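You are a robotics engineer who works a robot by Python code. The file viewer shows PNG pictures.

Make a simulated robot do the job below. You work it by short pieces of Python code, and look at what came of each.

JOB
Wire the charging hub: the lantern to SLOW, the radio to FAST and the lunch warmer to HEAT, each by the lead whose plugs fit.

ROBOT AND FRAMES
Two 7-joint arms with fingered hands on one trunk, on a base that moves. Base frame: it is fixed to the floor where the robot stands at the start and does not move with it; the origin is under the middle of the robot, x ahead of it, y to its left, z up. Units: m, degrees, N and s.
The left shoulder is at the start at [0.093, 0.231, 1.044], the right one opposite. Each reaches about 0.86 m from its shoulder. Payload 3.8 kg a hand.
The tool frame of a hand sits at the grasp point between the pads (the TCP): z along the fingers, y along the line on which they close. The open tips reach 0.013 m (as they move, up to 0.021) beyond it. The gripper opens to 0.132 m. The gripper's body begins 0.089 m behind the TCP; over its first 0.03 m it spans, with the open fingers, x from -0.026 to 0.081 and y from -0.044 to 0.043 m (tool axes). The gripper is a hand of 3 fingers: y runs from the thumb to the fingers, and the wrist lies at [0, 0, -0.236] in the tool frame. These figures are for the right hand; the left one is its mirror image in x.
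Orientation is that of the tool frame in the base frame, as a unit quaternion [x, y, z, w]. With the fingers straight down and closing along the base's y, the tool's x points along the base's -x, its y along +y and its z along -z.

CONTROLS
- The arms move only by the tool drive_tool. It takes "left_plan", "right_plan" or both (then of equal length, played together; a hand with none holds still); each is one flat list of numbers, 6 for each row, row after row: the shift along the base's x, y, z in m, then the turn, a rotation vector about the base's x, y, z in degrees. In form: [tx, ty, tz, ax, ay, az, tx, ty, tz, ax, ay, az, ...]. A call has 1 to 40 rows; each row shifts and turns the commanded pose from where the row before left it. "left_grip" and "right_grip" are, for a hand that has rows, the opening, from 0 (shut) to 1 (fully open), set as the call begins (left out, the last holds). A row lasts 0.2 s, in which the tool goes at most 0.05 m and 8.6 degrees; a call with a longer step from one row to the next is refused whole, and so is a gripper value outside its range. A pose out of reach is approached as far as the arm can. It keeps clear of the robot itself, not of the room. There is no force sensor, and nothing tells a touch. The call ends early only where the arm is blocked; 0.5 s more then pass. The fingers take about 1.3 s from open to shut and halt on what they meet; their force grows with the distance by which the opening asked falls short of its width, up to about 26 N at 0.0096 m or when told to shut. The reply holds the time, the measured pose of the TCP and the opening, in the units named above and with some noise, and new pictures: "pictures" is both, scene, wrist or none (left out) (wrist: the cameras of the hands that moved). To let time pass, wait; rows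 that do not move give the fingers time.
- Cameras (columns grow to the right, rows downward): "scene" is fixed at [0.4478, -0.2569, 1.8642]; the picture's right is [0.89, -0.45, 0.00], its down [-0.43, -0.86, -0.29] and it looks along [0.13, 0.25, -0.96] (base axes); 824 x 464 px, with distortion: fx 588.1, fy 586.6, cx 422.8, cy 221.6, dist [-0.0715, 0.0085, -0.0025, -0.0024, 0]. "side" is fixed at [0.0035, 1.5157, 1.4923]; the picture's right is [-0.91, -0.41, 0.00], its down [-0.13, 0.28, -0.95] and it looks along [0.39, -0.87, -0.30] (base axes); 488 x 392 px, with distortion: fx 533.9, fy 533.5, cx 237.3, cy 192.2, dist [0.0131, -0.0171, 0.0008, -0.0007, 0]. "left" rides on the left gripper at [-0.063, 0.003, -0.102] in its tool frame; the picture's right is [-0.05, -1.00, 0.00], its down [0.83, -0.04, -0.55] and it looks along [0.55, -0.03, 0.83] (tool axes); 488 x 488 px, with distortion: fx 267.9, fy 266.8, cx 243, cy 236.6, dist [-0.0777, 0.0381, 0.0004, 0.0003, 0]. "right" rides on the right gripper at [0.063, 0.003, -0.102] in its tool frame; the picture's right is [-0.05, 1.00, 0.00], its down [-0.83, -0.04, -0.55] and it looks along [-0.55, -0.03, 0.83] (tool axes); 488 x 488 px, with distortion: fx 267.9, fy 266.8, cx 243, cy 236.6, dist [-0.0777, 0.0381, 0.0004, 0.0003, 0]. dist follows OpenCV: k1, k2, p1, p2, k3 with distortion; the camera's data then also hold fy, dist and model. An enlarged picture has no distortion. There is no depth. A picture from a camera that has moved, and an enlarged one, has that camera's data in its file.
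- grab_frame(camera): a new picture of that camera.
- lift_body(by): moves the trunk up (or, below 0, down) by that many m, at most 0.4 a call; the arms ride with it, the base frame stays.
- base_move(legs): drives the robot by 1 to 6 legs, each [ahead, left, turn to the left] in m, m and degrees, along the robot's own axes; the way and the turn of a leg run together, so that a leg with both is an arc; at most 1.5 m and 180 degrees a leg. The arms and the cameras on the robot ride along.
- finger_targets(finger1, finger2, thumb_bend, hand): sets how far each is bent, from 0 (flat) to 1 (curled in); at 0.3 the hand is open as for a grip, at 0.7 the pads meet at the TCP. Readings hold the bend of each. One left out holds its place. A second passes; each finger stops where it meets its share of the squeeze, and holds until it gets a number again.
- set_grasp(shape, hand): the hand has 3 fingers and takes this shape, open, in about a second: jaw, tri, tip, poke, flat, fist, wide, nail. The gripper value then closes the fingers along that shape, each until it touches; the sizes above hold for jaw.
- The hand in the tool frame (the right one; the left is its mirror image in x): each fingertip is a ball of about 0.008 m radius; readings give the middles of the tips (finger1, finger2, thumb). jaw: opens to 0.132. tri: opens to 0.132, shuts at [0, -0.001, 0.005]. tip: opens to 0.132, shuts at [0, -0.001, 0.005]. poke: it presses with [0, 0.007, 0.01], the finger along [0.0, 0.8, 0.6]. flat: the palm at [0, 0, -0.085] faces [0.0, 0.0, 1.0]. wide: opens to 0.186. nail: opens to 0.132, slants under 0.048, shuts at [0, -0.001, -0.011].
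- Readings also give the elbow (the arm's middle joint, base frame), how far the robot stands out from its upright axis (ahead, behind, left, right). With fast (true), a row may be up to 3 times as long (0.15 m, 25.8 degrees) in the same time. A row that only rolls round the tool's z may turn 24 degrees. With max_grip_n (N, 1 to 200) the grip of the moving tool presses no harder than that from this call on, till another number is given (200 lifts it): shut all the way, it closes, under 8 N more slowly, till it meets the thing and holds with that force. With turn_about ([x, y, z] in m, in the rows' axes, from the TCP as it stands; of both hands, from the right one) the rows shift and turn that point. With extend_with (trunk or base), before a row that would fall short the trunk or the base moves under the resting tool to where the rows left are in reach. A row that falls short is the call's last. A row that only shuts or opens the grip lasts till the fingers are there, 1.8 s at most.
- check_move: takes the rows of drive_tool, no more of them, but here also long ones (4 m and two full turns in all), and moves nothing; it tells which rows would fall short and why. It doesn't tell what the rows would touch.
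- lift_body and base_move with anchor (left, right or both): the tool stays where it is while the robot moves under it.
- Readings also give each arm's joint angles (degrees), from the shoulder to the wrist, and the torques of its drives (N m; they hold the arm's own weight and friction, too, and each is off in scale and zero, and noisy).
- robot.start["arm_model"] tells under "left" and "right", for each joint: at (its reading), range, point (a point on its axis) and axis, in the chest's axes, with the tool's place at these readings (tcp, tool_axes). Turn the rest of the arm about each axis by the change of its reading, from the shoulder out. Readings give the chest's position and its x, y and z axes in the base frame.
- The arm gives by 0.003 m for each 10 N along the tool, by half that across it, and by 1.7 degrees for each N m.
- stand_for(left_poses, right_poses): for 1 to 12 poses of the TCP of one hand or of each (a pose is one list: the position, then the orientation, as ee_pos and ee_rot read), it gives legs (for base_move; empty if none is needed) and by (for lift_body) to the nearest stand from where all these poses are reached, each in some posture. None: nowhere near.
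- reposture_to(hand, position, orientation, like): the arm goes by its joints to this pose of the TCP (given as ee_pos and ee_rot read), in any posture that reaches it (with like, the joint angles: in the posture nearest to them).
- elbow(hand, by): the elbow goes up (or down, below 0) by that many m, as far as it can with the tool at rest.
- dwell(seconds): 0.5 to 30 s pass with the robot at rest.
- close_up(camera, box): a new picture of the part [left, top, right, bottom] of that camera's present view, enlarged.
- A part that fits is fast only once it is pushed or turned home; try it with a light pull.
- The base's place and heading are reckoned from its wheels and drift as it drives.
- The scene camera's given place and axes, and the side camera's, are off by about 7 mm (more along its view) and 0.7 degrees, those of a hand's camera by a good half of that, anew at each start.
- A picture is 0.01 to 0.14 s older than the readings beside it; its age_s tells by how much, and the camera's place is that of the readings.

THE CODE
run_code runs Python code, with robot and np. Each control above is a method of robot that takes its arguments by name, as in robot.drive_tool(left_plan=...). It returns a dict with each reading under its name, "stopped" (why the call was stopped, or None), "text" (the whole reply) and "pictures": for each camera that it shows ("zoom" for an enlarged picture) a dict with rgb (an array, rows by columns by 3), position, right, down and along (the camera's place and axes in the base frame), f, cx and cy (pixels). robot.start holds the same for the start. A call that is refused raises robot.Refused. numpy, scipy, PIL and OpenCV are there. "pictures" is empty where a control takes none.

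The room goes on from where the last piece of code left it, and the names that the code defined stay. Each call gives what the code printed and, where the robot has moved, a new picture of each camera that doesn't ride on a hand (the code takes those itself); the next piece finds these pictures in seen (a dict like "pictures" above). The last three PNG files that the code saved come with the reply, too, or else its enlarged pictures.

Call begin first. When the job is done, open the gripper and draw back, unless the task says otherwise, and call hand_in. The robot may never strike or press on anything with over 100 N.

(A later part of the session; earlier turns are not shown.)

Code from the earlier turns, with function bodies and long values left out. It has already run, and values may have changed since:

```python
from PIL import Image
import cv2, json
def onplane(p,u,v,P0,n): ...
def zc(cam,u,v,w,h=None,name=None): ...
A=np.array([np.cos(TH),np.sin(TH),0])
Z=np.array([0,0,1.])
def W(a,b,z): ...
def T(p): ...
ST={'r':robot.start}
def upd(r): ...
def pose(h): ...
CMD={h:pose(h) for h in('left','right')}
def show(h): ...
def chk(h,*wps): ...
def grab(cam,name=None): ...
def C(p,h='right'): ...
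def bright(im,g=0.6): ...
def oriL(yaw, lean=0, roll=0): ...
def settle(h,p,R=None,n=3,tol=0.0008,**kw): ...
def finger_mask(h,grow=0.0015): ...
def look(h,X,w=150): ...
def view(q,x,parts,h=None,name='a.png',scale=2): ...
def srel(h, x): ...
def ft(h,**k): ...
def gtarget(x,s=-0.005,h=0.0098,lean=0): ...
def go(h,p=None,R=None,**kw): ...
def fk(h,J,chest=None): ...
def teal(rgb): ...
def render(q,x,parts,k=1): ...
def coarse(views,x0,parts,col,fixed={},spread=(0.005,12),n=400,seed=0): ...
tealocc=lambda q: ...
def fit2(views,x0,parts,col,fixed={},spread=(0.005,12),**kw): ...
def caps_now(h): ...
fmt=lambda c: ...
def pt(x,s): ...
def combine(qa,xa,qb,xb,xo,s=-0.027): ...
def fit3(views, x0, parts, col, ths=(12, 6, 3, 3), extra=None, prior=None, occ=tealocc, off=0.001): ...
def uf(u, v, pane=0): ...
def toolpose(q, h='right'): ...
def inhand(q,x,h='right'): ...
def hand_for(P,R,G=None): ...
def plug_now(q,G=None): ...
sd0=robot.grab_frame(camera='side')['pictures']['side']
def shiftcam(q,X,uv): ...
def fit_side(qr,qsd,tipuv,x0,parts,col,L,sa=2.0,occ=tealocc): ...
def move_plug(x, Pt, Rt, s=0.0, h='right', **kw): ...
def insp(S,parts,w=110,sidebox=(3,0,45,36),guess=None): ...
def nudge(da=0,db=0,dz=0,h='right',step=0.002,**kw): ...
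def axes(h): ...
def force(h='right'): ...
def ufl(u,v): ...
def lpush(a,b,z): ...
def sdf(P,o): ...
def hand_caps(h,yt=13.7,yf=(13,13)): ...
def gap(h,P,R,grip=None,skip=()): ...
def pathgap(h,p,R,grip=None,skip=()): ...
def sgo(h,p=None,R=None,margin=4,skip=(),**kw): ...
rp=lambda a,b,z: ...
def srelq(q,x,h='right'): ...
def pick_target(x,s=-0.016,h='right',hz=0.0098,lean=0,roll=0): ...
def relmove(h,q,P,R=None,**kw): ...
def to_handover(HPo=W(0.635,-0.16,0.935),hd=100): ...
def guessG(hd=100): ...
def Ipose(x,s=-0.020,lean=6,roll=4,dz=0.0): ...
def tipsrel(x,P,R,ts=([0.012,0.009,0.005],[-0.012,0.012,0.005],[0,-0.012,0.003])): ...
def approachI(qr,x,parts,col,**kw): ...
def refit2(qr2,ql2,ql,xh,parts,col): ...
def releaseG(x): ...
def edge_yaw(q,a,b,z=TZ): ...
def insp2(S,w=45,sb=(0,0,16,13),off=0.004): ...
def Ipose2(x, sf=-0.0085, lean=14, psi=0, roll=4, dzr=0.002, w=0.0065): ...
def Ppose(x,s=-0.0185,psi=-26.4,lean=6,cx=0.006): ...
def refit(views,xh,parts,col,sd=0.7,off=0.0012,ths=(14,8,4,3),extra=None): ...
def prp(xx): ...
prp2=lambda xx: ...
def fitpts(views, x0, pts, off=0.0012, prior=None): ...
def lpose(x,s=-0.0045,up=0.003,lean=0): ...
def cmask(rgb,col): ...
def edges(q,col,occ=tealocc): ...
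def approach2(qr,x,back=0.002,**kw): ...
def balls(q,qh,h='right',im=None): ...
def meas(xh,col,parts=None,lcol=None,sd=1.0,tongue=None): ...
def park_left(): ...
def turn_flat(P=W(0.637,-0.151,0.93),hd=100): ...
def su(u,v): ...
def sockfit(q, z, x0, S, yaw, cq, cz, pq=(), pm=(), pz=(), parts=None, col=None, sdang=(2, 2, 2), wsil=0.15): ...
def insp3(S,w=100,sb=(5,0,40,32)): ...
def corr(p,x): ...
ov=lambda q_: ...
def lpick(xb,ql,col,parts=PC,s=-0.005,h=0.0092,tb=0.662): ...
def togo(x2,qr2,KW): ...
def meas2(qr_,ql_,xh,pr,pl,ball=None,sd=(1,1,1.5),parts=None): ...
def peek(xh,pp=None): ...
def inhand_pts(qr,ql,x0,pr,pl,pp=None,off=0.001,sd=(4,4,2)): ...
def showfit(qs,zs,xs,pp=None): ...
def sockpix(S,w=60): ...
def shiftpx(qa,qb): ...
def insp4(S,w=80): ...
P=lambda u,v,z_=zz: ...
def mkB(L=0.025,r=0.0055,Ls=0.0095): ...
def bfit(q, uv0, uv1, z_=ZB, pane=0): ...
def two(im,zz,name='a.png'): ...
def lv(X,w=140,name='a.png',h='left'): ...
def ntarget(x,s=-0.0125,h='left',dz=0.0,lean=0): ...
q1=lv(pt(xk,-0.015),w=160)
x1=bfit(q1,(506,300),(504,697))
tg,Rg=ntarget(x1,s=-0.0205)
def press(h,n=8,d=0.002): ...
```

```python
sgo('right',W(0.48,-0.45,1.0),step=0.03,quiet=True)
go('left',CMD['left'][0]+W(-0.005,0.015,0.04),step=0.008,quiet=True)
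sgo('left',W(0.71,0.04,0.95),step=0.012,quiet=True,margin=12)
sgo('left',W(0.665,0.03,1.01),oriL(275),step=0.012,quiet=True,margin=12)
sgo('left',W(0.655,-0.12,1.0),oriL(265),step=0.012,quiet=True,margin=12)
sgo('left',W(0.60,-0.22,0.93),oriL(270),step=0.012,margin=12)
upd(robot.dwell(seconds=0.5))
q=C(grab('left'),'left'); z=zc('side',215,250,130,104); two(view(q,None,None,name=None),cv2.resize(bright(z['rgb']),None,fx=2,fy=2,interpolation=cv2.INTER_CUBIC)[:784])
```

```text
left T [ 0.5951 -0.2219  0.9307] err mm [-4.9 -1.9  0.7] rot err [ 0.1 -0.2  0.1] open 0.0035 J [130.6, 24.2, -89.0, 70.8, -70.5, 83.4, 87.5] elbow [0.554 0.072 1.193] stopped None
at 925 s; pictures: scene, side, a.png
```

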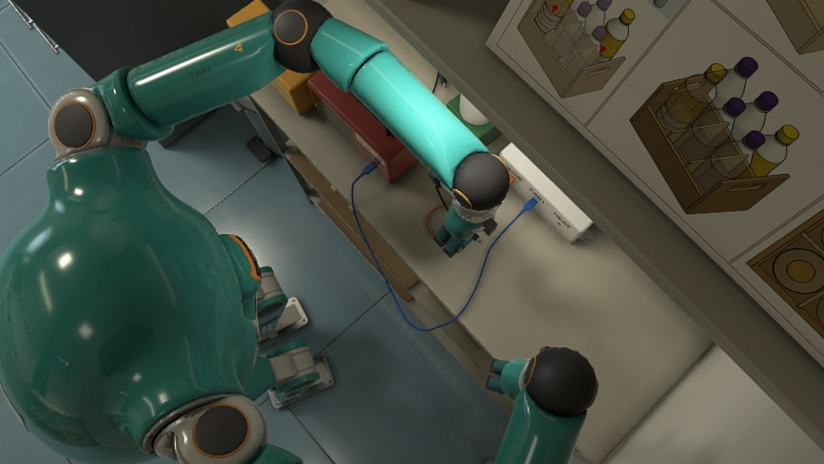

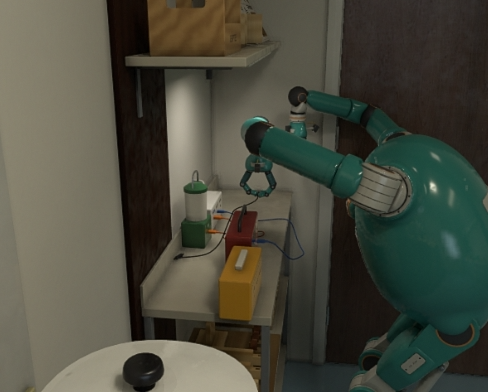

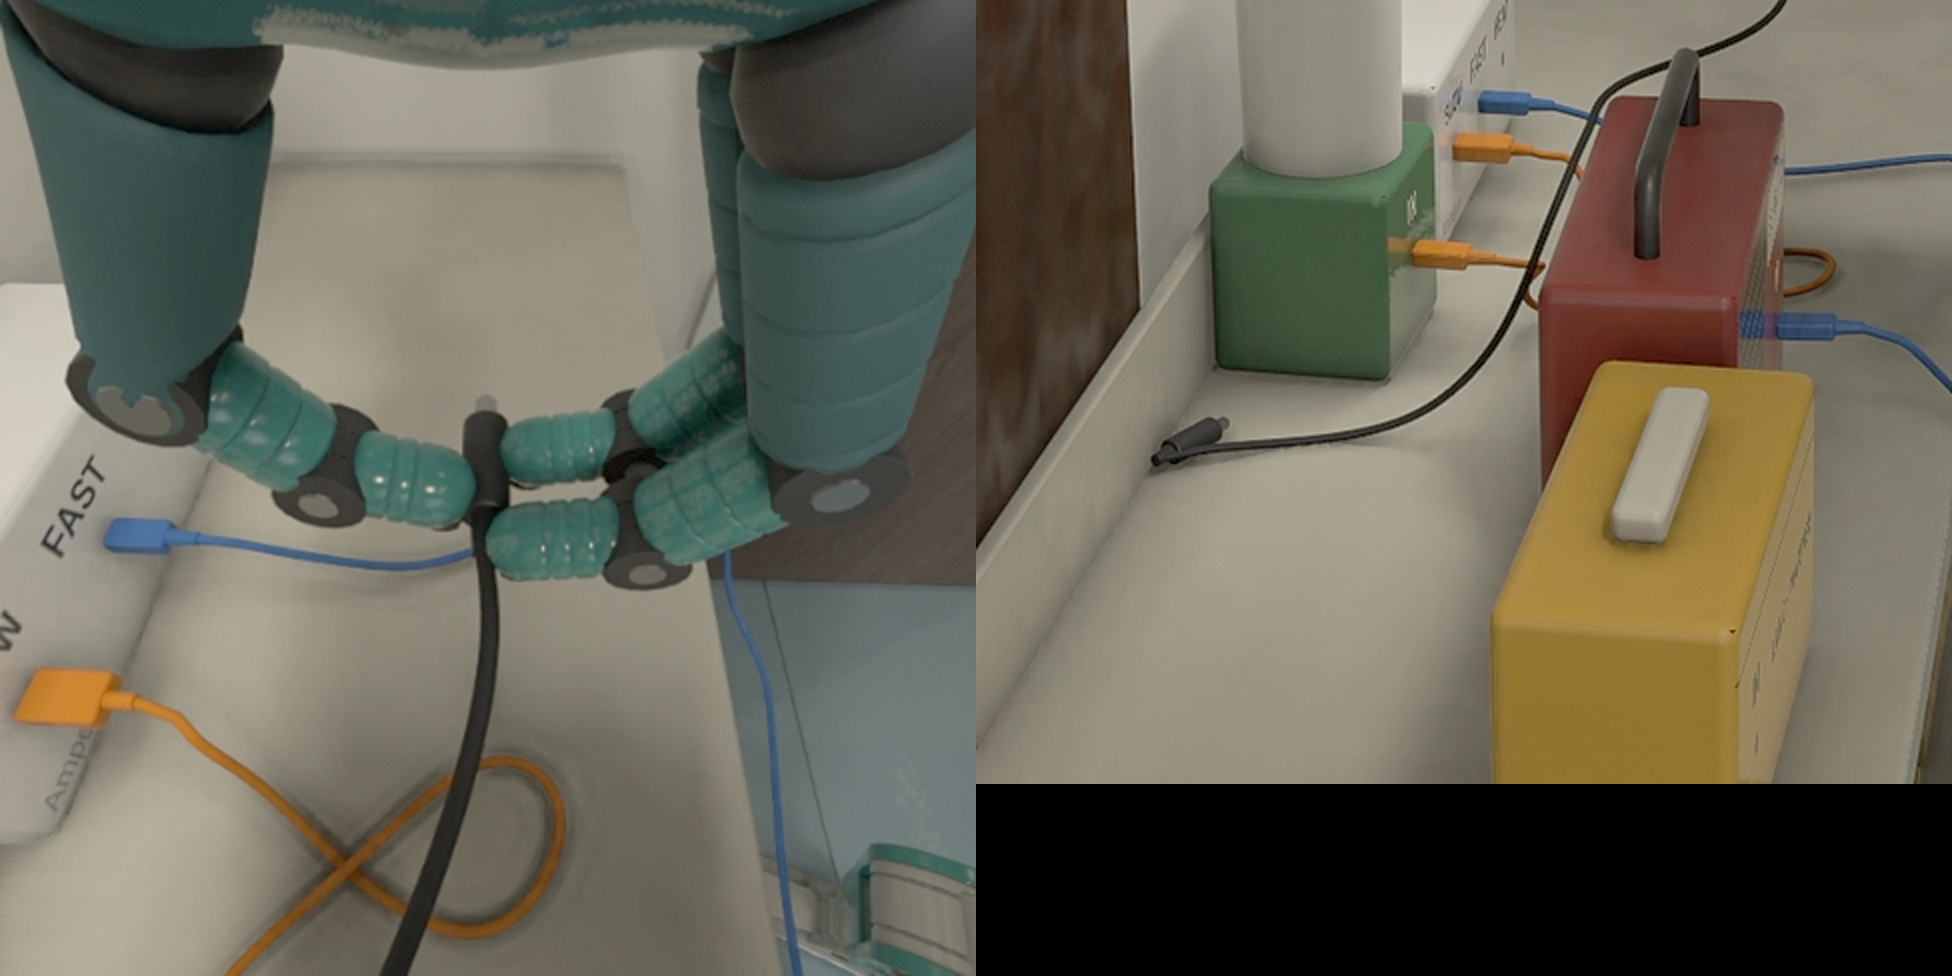

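```python
wps=[(W(0.61,-0.16,1.03),oriL(270,10)),(W(0.58,-0.09,1.10),oriL(270,35)),(W(0.55,-0.06,1.17),oriL(270,55)),(W(0.52,-0.06,1.21),oriL(270,65)),(W(0.50,-0.06,1.25),oriL(270,70))]
c=chk('left',*wps)
assert 'every row' in c['text']
ims=[]
for p_,R_ in wps[:3]:
    r=sgo('left',p_,R_,step=0.012,dstep=4,margin=20); 
    assert T(r['left_elbow'])[2]<1.31 or T(r['left_elbow'])[0]<0.48
z=zc('side',225,205,190,152); Image.fromarray(cv2.resize(bright(z['rgb']),None,fx=2,fy=2,interpolation=cv2.INTER_CUBIC)).save('a.png')
```

```text
every row is in reach
left fingertips at the last pose, as now bent (base frame): [[0.485, 0.08, 1.244], [0.485, 0.071, 1.266], [0.505, 0.082, 1.256]]
left T [ 0.6066 -0.1623  1.0325] err mm [-3.4 -2.3  2.5] rot err [ 0.5 -0.1  0.3] open 0.0035 J [134.7, 43.3, -83.2, 85.8, -65.9, 82.4, 86.9] elbow [0.563 0.173 1.24 ] stopped None
left T [ 0.5784 -0.0916  1.1031] err mm [-1.6 -1.6  3.1] rot err [ 0.4 -0.   0.2] open 0.0035 J [128.6, 71.7, -70.8, 112.0, -61.9, 65.4, 87.5] elbow [0.538 0.334 1.231] stopped None
left T [ 0.5475 -0.0621  1.1728] err mm [-2.5 -2.1  2.8] rot err [ 0.1 -0.1  0.3] open 0.0035 J [122.3, 87.7, -60.0, 122.4, -52.2, 50.5, 83.0] elbow [0.491 0.411 1.217] stopped None
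at 932 s; pictures: scene, side, a.png
```

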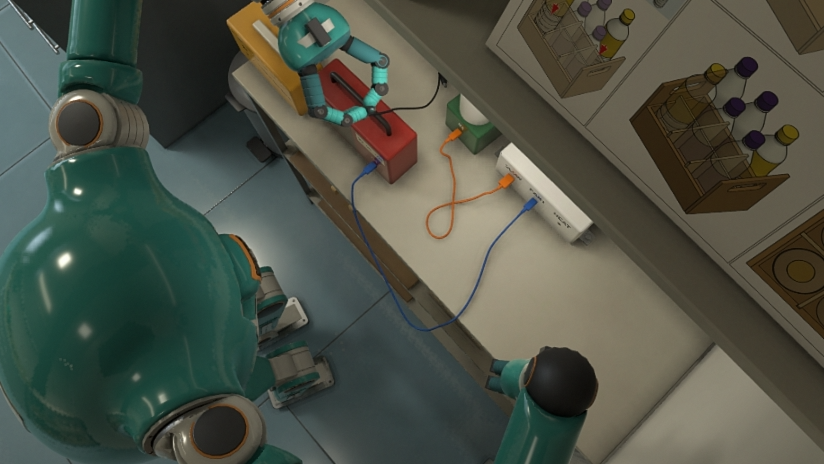

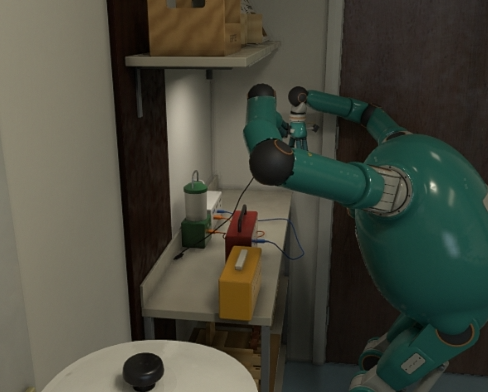

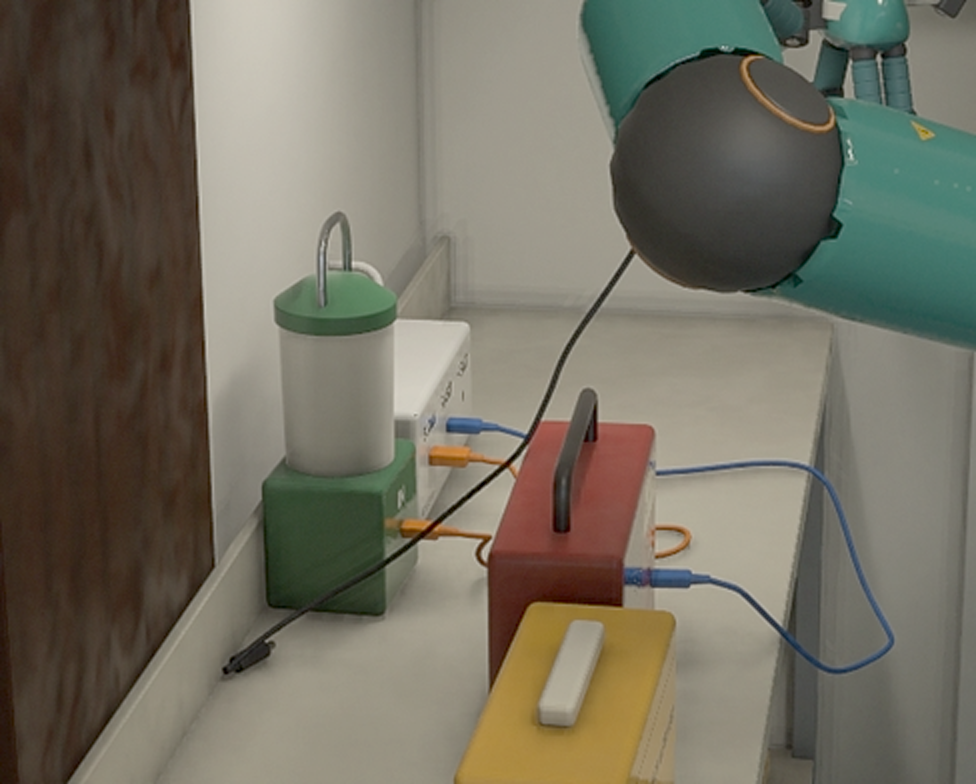

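```python
r=sgo('left',*wps[3],step=0.008,dstep=3,margin=20); upd(robot.dwell(seconds=0.5))
za=zc('side',195,245,70,56); zb=zc('scene',420,90,110,62)
def duo(za,zb,name='a.png'):
    a_=cv2.resize(bright(za['rgb']),None,fx=1.5,fy=1.5,interpolation=cv2.INTER_CUBIC); b_=bright(zb['rgb']); H=max(a_.shape[0],b_.shape[0])
    pad=lambda i:np.vstack([i,np.zeros((H-i.shape[0],i.shape[1],3),'uint8')]); Image.fromarray(np.hstack([pad(b_),pad(a_)])).save(name)
duo(za,zb)
```

```text
left T [ 0.518  -0.062   1.2108] err mm [-2.  -2.   0.8] rot err [0.2 0.2 0.6] open 0.0035 J [123.0, 93.1, -58.0, 128.0, -47.9, 40.3, 83.8] elbow [0.468 0.434 1.218] stopped None
at 934 s; pictures: scene, side, a.png
```

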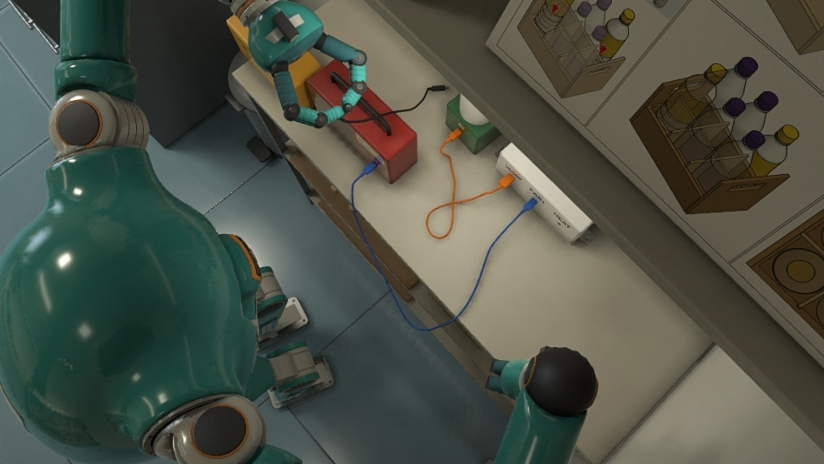

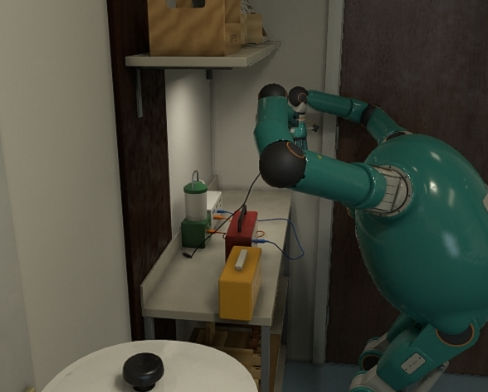

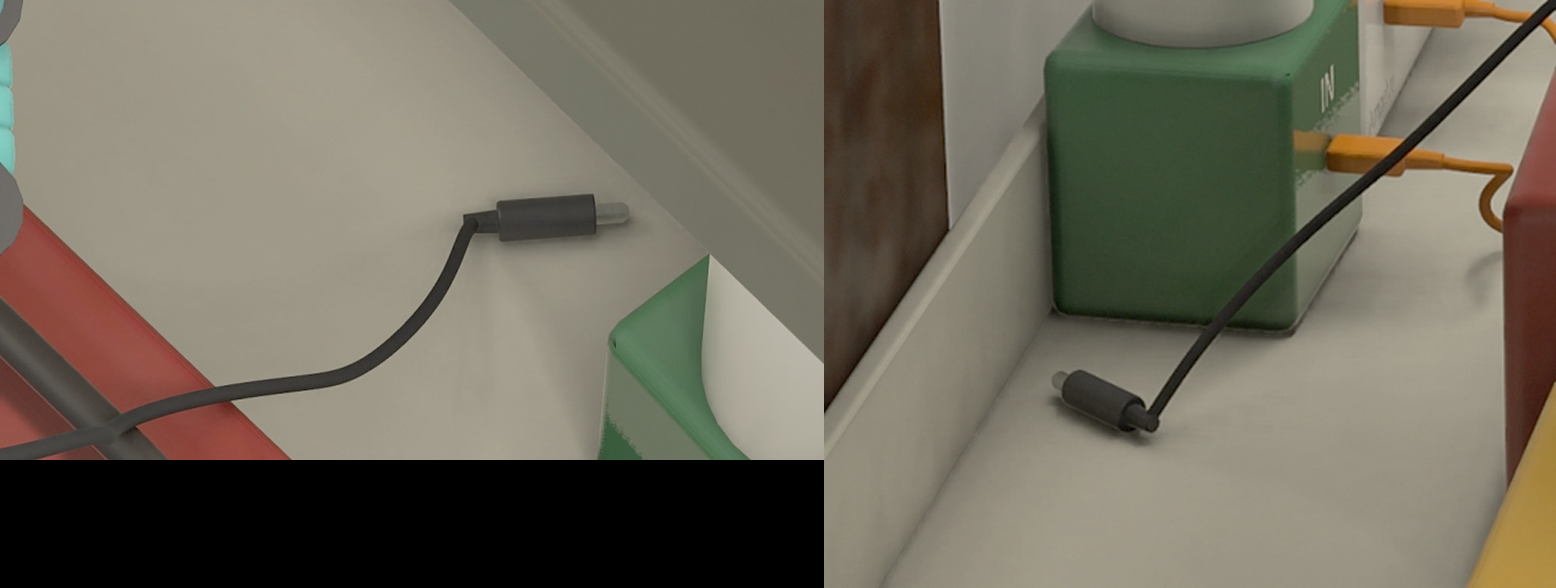

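```python
c=chk('left',(W(0.49,-0.01,1.235),oriL(270,65)))
r=sgo('left',W(0.49,-0.01,1.235),oriL(270,65),step=0.008,dstep=3,margin=20); upd(robot.dwell(seconds=0.5))
za=zc('side',195,245,70,56); zb=zc('scene',420,90,110,62); duo(za,zb)
```

```text
every row is in reach
left fingertips at the last pose, as now bent (base frame): [[0.463, 0.127, 1.23], [0.465, 0.116, 1.252], [0.483, 0.128, 1.242]]
left T [ 0.4886 -0.012   1.2339] err mm [-1.4 -2.  -1.1] rot err [0.2 0.2 0.5] open 0.0035 J [122.7, 103.7, -51.9, 130.0, -35.2, 45.8, 78.0] elbow [0.42  0.468 1.217] stopped None
at 937 s; pictures: scene, side, a.png
```

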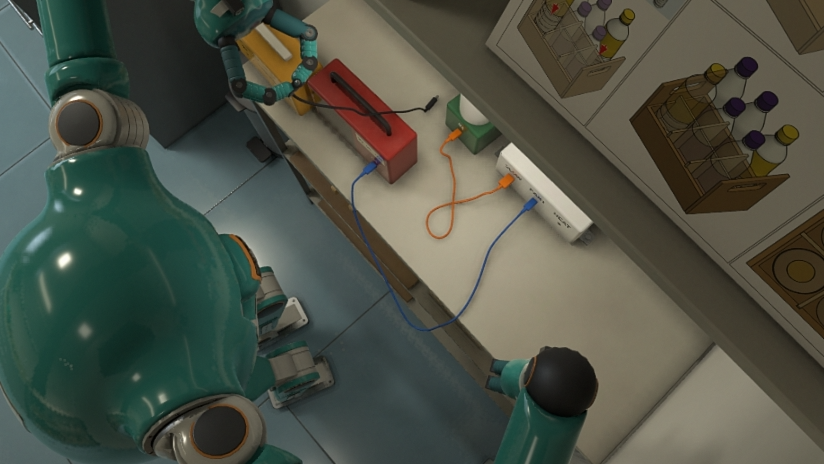

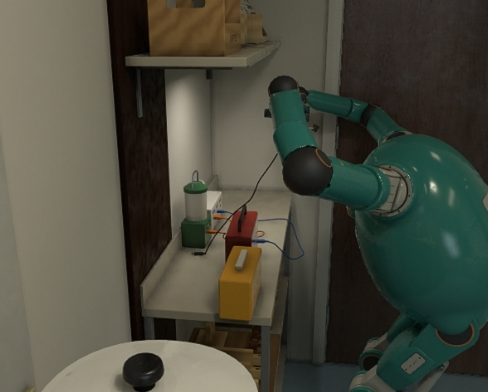

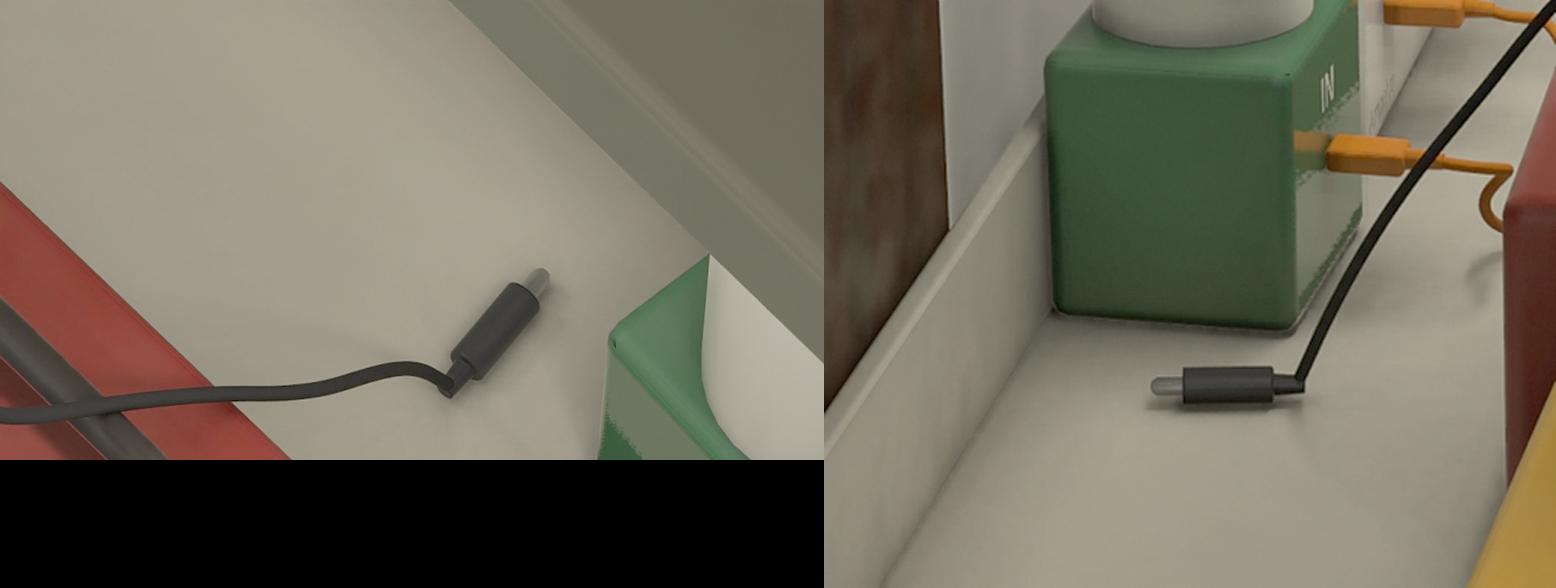

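```python
c=chk('left',(W(0.495,0.17,1.235),oriL(270,65)))
r=sgo('left',W(0.495,0.17,1.235),oriL(270,65),step=0.010,dstep=3,margin=20); upd(robot.dwell(seconds=0.5))
za=zc('side',195,245,70,56); zb=zc('scene',420,90,110,62); duo(za,zb)
```

```text
every row is in reach
left fingertips at the last pose, as now bent (base frame): [[0.421, 0.303, 1.23], [0.423, 0.292, 1.252], [0.441, 0.304, 1.242]]
left T [0.4923 0.1692 1.2361] err mm [-2.7 -0.8  1.1] rot err [0.1 0.2 0.4] open 0.0032 J [123.3, 132.9, -64.8, 119.3, -9.7, 72.5, 42.3] elbow [0.271 0.517 1.188] stopped None
at 942 s; pictures: scene, side, a.png
```

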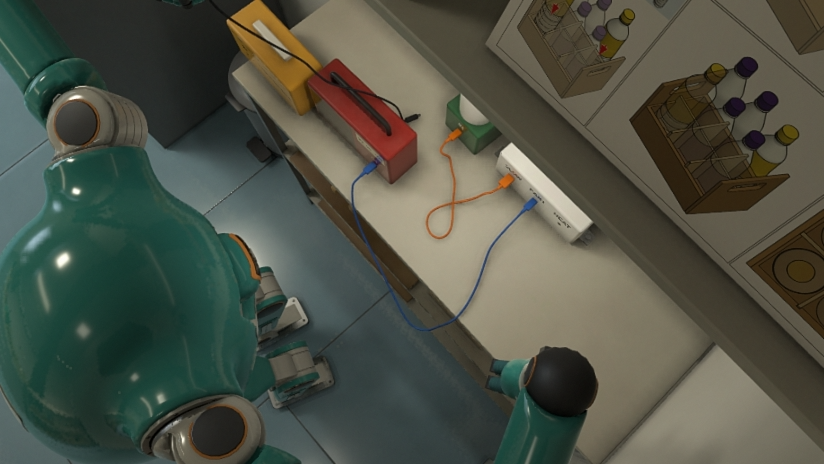

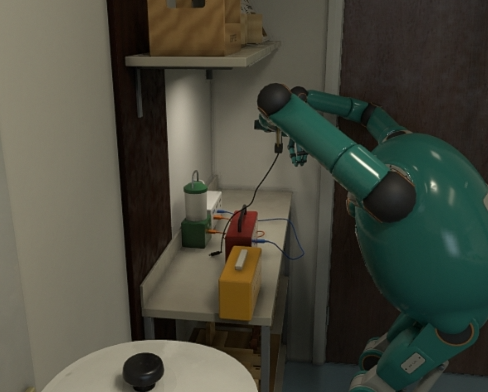

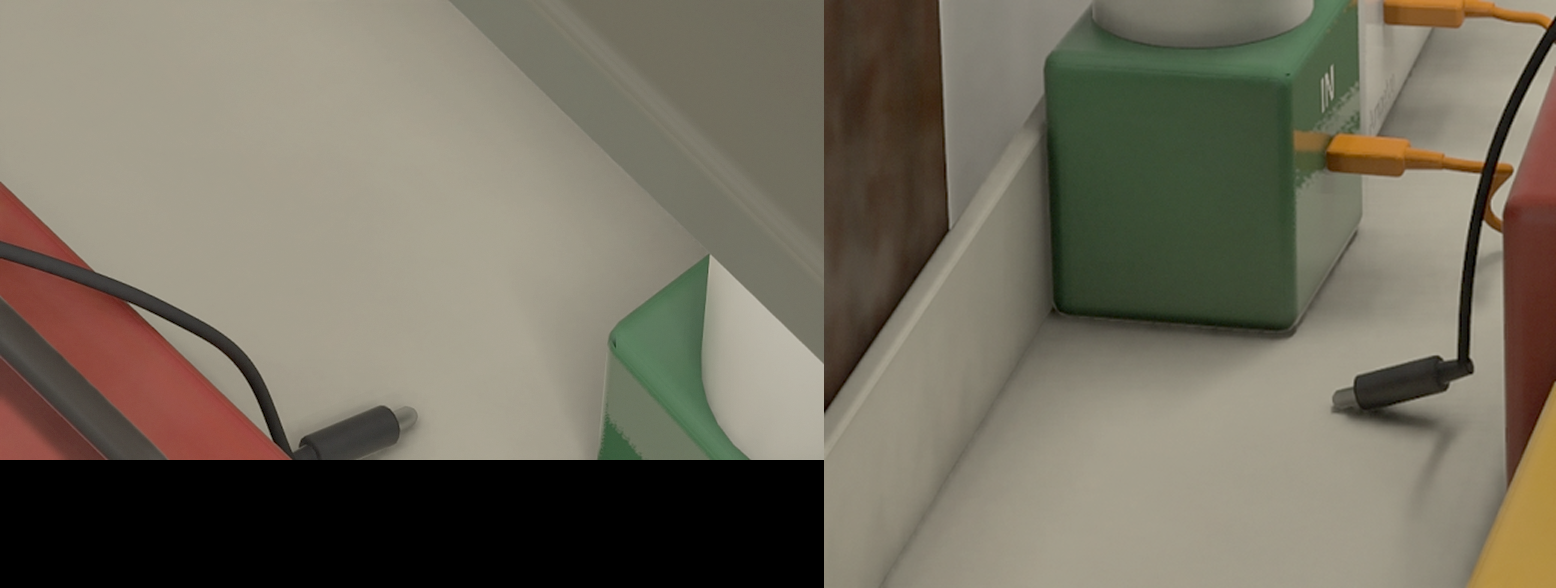

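```python
print([ (j['range']) for j in robot.start['arm_model']['left']['joints']] if 'joints' in robot.start['arm_model']['left'] else robot.start['arm_model']['left'].keys())
show('right')
sgo('right',W(0.41,-0.38,0.93),step=0.02)
wps=[(W(0.52,0.10,1.235),oriL(270,80)),(W(0.60,0.0,1.24),oriL(275,88)),(W(0.68,-0.08,1.245),oriL(280,88)),(W(0.68,-0.18,1.245),oriL(280,88)),(W(0.66,-0.30,1.25),oriL(280,88)),(W(0.63,-0.42,1.26),oriL(280,88)),(W(0.63,-0.53,1.27),oriL(280,88))]
c=chk('left',*wps)
assert 'every row' in c['text']
for p_,R_ in wps[:4]:
    r=sgo('left',p_,R_,step=0.012,dstep=4,margin=20); 
    assert T(r['left_elbow'])[2]<1.29 or T(r['left_elbow'])[0]<0.47
upd(robot.dwell(seconds=0.5))
za=zc('side',225,225,110,88); zb=zc('scene',450,150,200,112); duo(za,zb)
```

```text
dict_keys(['at', 'range', 'point', 'axis', 'slides', 'tcp', 'tool_axes'])
right T [ 0.481  -0.4503  1.    ] err mm [ 1.  -0.3  0. ] rot err [-0.4  0.2  0.3] open 0.0213 J [92.7, 90.2, -46.6, 107.1, 103.6, -104.4, -92.2] elbow [ 0.216 -0.56   1.159] stopped None
right T [ 0.4137 -0.3797  0.932 ] err mm [3.7 0.3 2. ] rot err [-0.4  0.2  0.3] open 0.0213 J [83.5, 96.0, -46.5, 131.5, 103.4, -91.3, -75.9] elbow [ 0.181 -0.568  1.156] stopped None
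every row is in reach
left fingertips at the last pose, as now bent (base frame): [[0.732, -0.345, 1.26], [0.732, -0.347, 1.284], [0.75, -0.336, 1.272]]
left T [0.5188 0.0954 1.2368] err mm [-1.2 -4.6  1.8] rot err [0.2 0.2 0.5] open 0.003 J [123.9, 127.5, -74.2, 127.9, 0.1, 49.6, 29.9] elbow [0.302 0.515 1.191] stopped None
left T [ 0.5965 -0.0023  1.2424] err mm [-3.5 -2.3  2.4] rot err [0.1 0.2 0.3] open 0.003 J [120.2, 106.9, -75.2, 124.9, 4.4, 24.6, 20.8] elbow [0.415 0.479 1.205] stopped None
left T [ 0.679  -0.0815  1.2467] err mm [-1.  -1.5  1.7] rot err [0.2 0.2 0.2] open 0.003 J [125.1, 88.0, -80.7, 111.0, -8.1, 15.5, 30.3] elbow [0.492 0.41  1.222] stopped None
left T [ 0.6789 -0.1834  1.2477] err mm [-1.1 -3.4  2.7] rot err [0.2 0.4 0.3] open 0.0025 J [132.6, 71.6, -87.8, 104.7, -10.6, 5.2, 34.5] elbow [0.534 0.329 1.24 ] stopped None
at 955 s; pictures: scene, side, a.png
```

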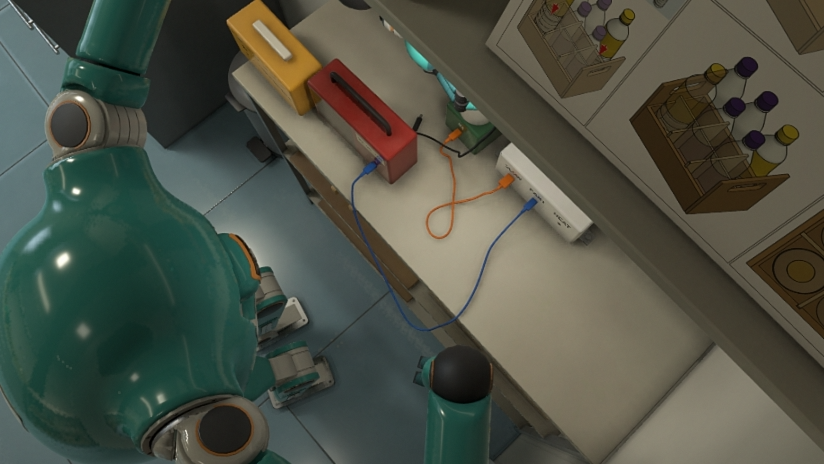

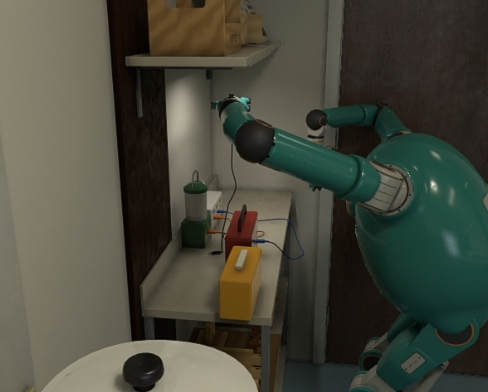

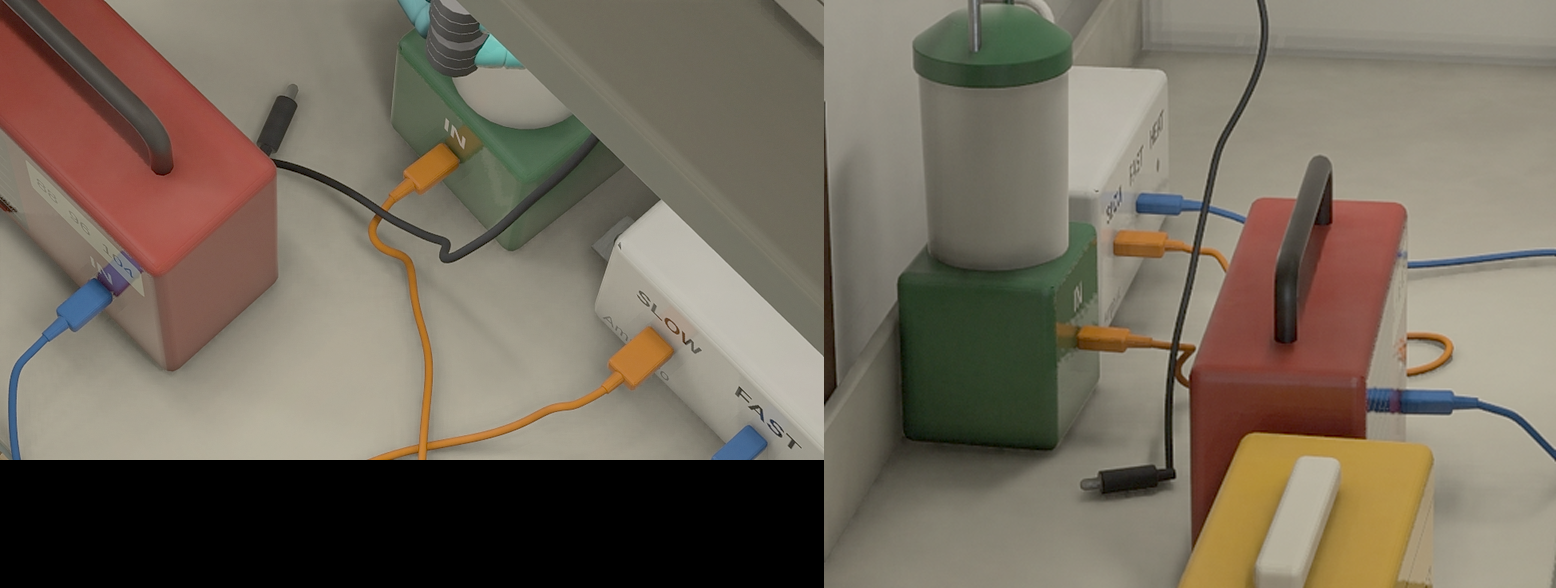

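```python
r=sgo('left',W(0.68,-0.20,1.28),oriL(280,90),step=0.008,margin=20); upd(robot.dwell(seconds=0.5))
za=zc('side',225,225,110,88); zb=zc('scene',450,150,200,112); duo(za,zb,'b.png')
r=sgo('left',W(0.675,-0.26,1.285),oriL(280,90),step=0.008,margin=20); upd(robot.dwell(seconds=0.5))
za=zc('side',225,225,110,88); zb=zc('scene',450,150,200,112); duo(za,zb)
```

```text
left T [ 0.6792 -0.2017  1.2823] err mm [-0.8 -1.7  2.3] rot err [ 0.4 -0.   0.2] open 0.0027 J [136.0, 68.3, -88.0, 100.3, -9.6, 5.3, 35.8] elbow [0.538 0.313 1.255] stopped None
left T [ 0.6745 -0.2607  1.2867] err mm [-0.5 -0.7  1.7] rot err [ 0.3 -0.1  0.4] open 0.0027 J [139.1, 58.5, -90.5, 93.7, -8.7, 2.0, 36.8] elbow [0.547 0.256 1.267] stopped None
at 963 s; pictures: scene, side, b.png, a.png
```

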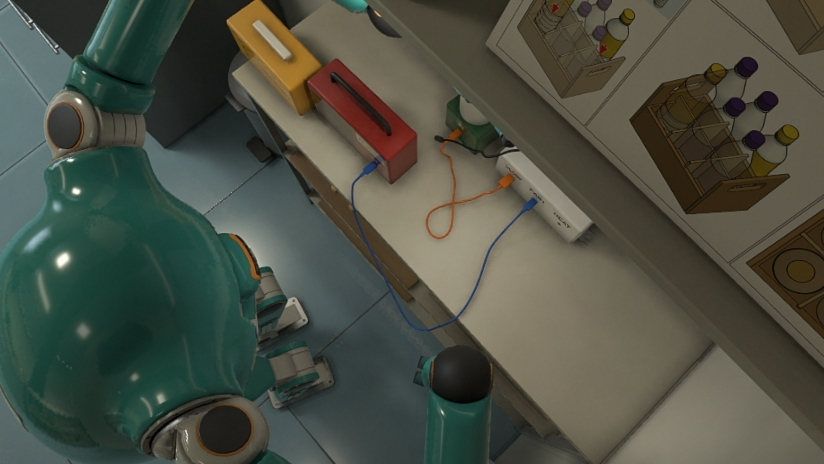

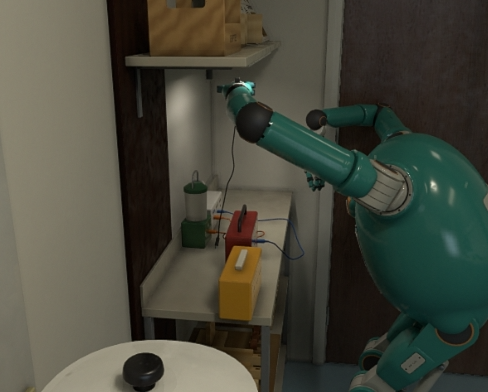

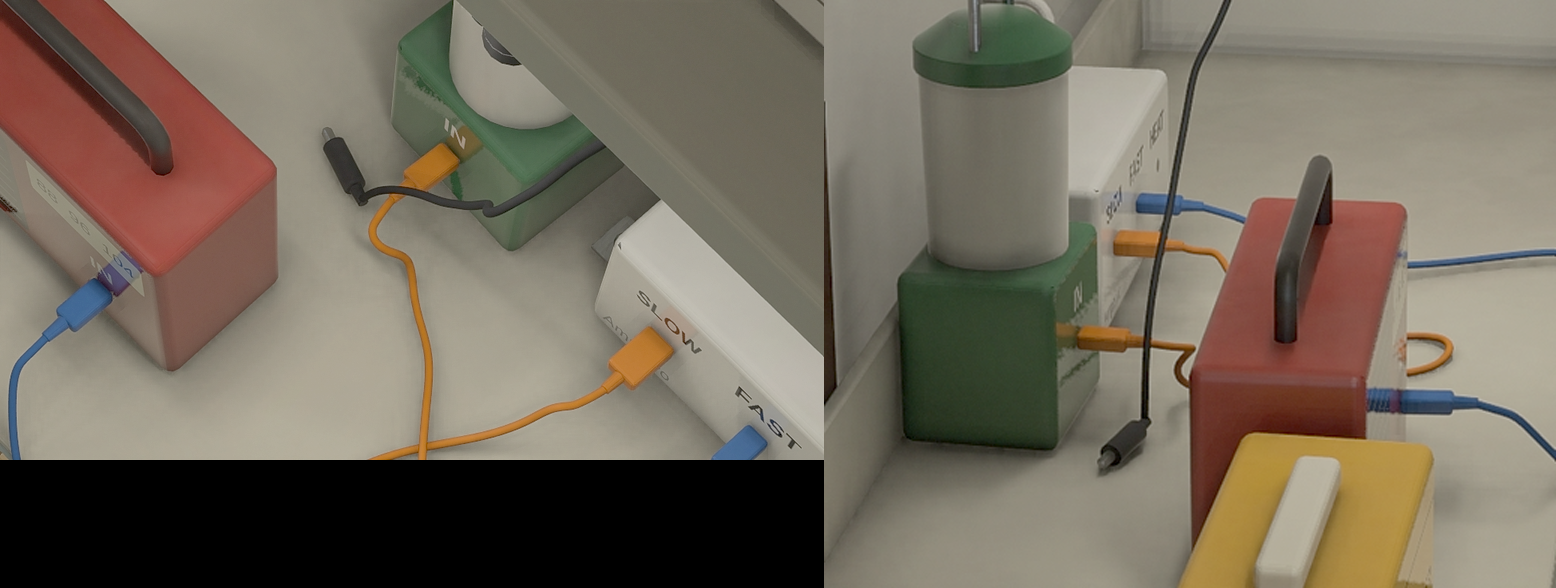

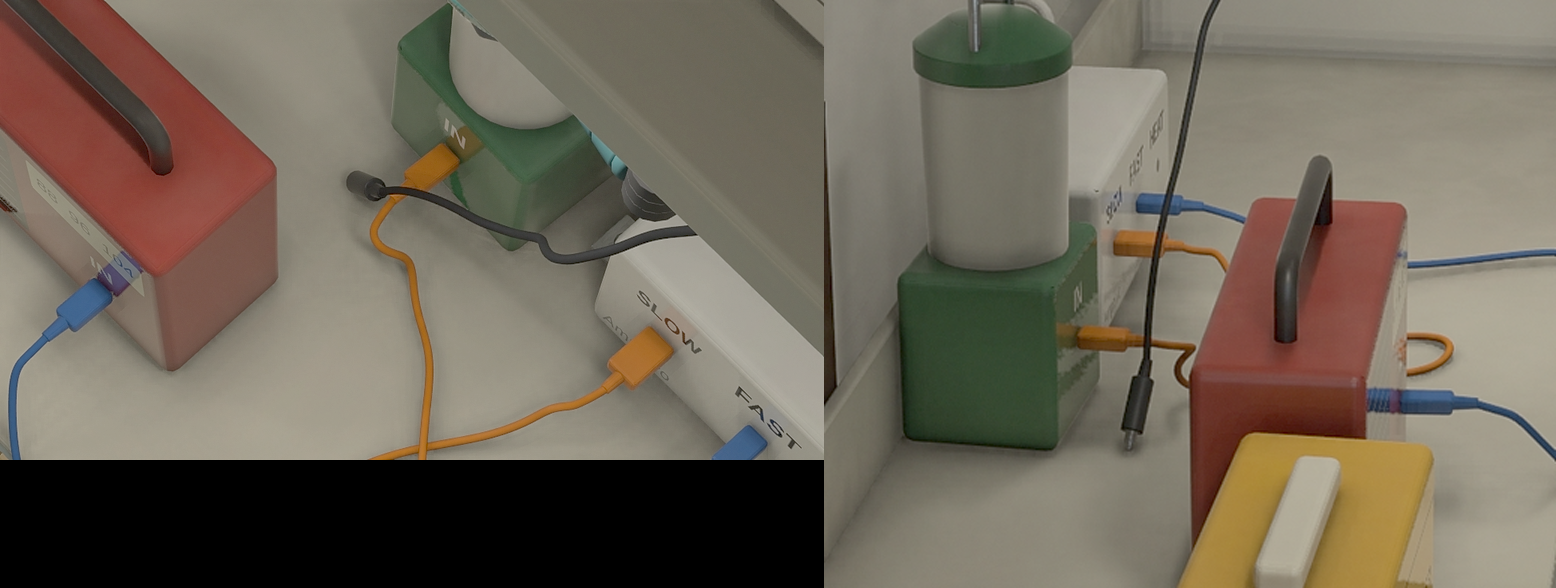

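```python
r=sgo('left',W(0.675,-0.27,1.305),oriL(280,90),step=0.005,margin=15); upd(robot.dwell(seconds=0.5))
za=zc('side',225,225,110,88); zb=zc('scene',450,150,200,112); duo(za,zb,'b.png')
r=sgo('left',W(0.665,-0.32,1.305),oriL(280,90),step=0.005,margin=15); upd(robot.dwell(seconds=1))
za=zc('side',225,225,110,88); zb=zc('scene',450,150,200,112); duo(za,zb)
```

```text
left T [ 0.6733 -0.2725  1.3068] err mm [-1.7 -2.5  1.8] rot err [ 0.3 -0.1  0.4] open 0.0027 J [142.5, 56.4, -92.3, 90.4, -7.5, 3.4, 38.2] elbow [0.539 0.244 1.285] stopped None
left T [ 0.6647 -0.3224  1.3082] err mm [-0.3 -2.4  3.2] rot err [ 0.2 -0.   0.4] open 0.0027 J [143.9, 48.1, -93.4, 83.9, -6.5, 1.5, 38.8] elbow [0.538 0.196 1.288] stopped None
at 969 s; pictures: scene, side, b.png, a.png
```

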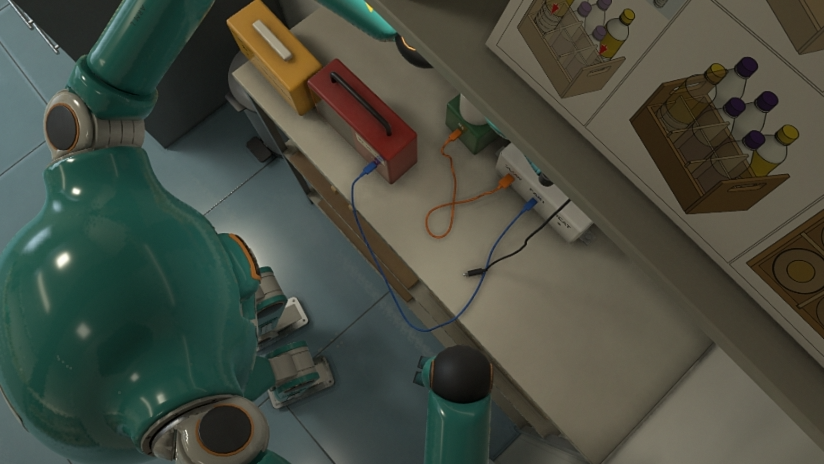

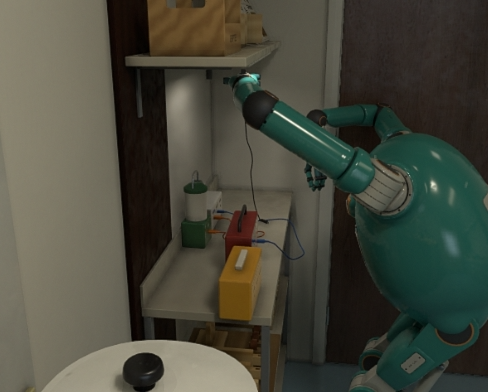

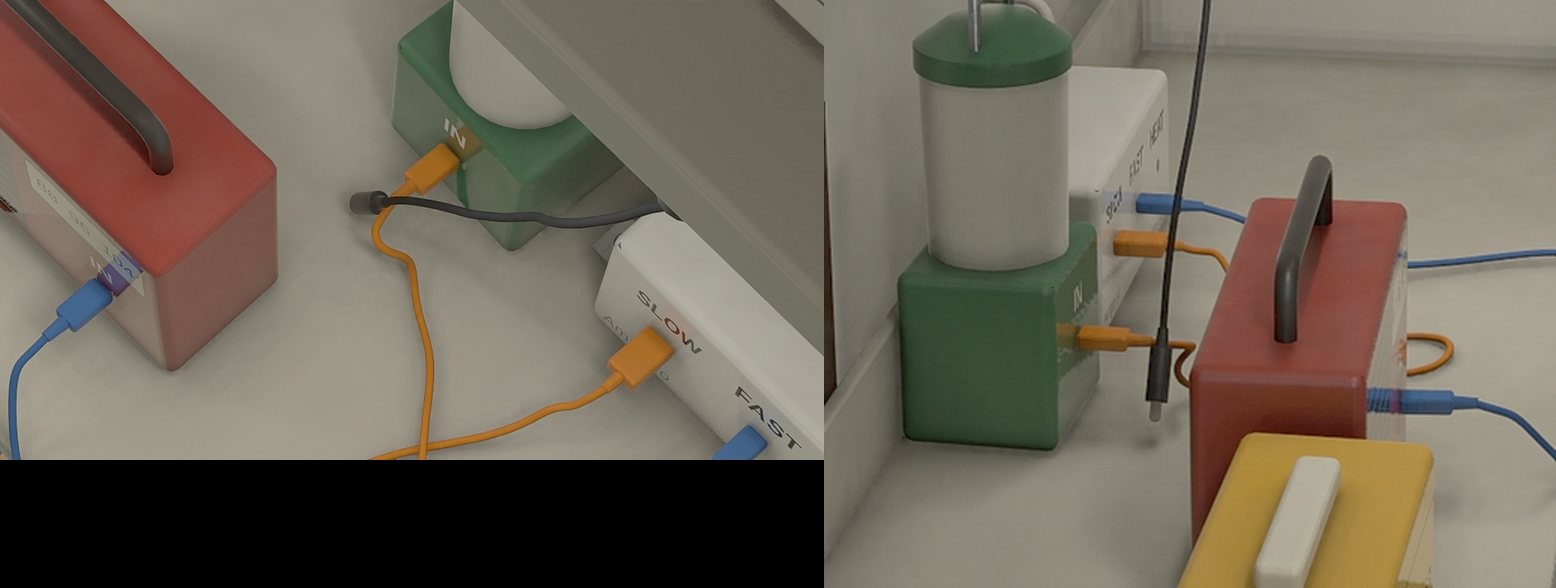

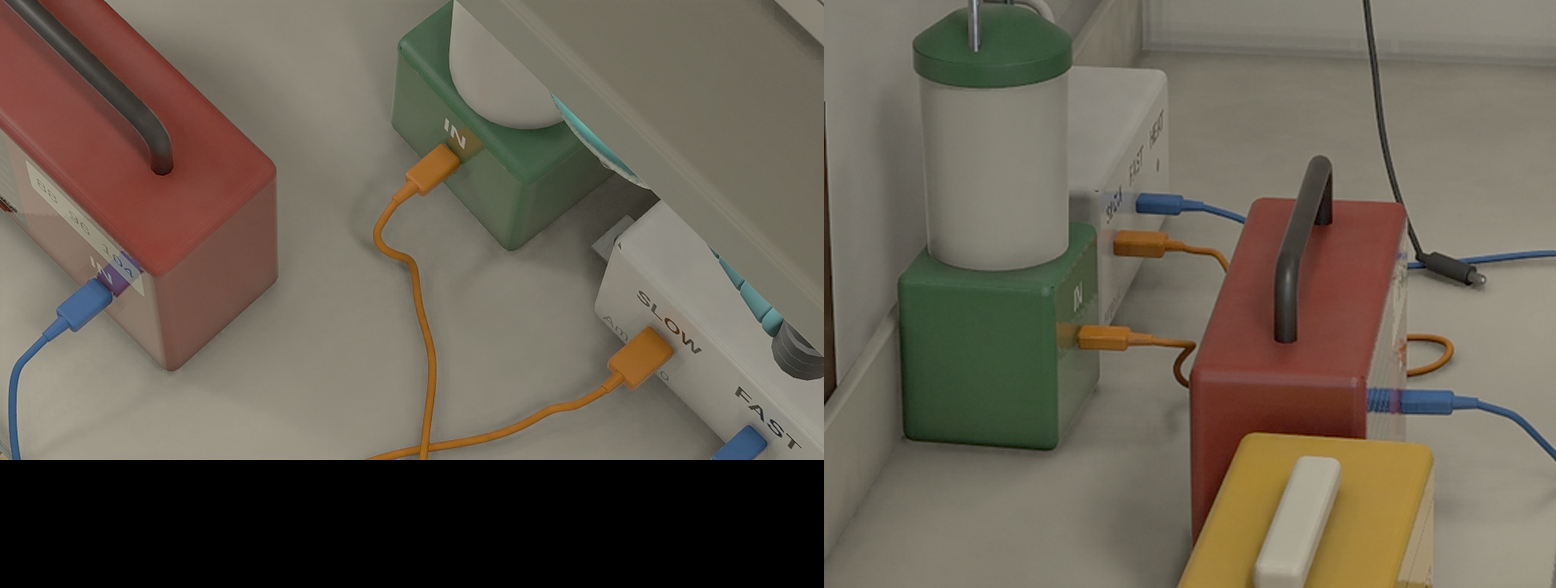

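```python
sd_=C(grab('side'),'side') if False else sd0
print(T(onplane(sd0,208,75,W(0.815,0,0),A)))
c=chk('left',(W(0.66,-0.42,1.295),oriL(280,90)),(W(0.66,-0.55,1.285),oriL(280,90)))
assert 'every row' in c['text']
r=sgo('left',W(0.66,-0.42,1.295),oriL(280,90),step=0.008,margin=15)
r=sgo('left',W(0.66,-0.55,1.285),oriL(280,90),step=0.008,margin=15); upd(robot.dwell(seconds=1))
za=zc('side',255,150,190,152); zb=zc('scene',540,270,320,180); duo(za,zb)
```

```text
[ 0.815  -0.4467  1.3106]
left hand would fall short: row 2 (row 2: the arm is stretched; short by 0.043 m and 0.0 degrees; no clear posture reaches the last pose from here; it does with the base 0.071 m ahead and -0.071 to the left; with extend_with the robot looks for a place from which the rows are in reach)
left fingertips at the last pose, as now bent (base frame): [[0.767, -0.355, 1.275], [0.766, -0.356, 1.299], [0.784, -0.346, 1.287]]
Traceback (most recent call last):
  File "code232", line 4, in <module>
    assert 'every row' in c['text']
           ^^^^^^^^^^^^^^^^^^^^^^^^
AssertionError
at 969 s; pictures: scene, side
```

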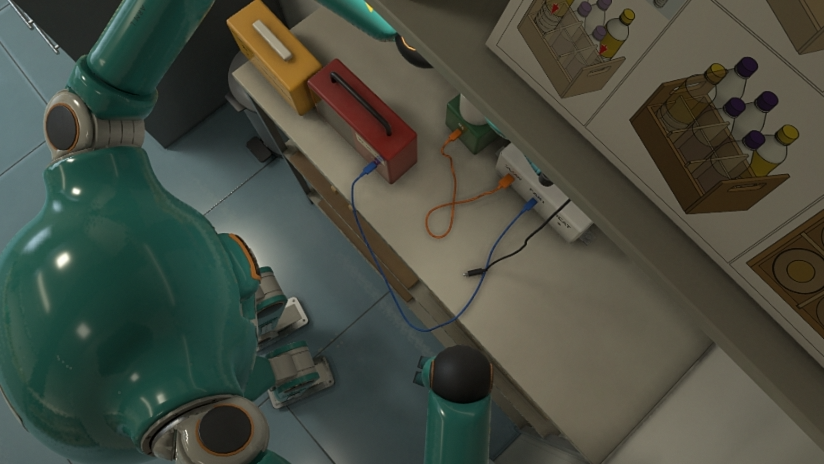

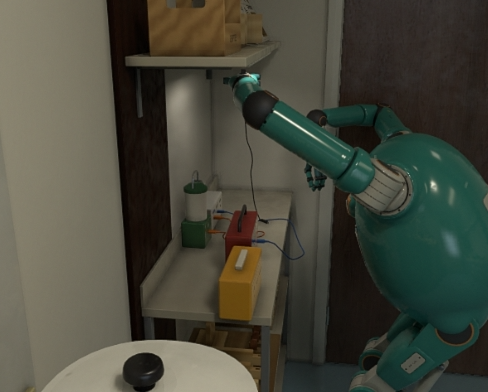

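```python
w1=(W(0.665,-0.40,1.302),oriL(288,90)); w2=(W(0.66,-0.50,1.30),oriL(297,90))
c=chk('left',w1,w2)
assert 'every row' in c['text']
r=sgo('left',*w1,step=0.008,dstep=2,margin=15)
r=sgo('left',*w2,step=0.008,dstep=2,margin=15); upd(robot.dwell(seconds=1))
za=zc('side',255,150,190,152); zb=zc('scene',540,270,320,180); duo(za,zb)
```

```text
every row is in reach
left fingertips at the last pose, as now bent (base frame): [[0.753, -0.311, 1.29], [0.752, -0.312, 1.314], [0.766, -0.297, 1.302]]
left T [ 0.6639 -0.4017  1.3021] err mm [-1.1 -1.7  0.1] rot err [-0.   0.1  0.1] open 0.0027 J [151.8, 32.3, -104.2, 72.7, 1.1, -8.2, 42.7] elbow [0.503 0.107 1.313] stopped None
left T [ 0.6591 -0.5032  1.3014] err mm [-0.9 -3.2  1.4] rot err [0.1 0.4 0.2] open 0.0026 J [159.7, 3.1, -130.0, 40.4, 25.9, -3.3, 49.8] elbow [ 0.417 -0.026  1.286] stopped None
at 976 s; pictures: scene, side, a.png
```

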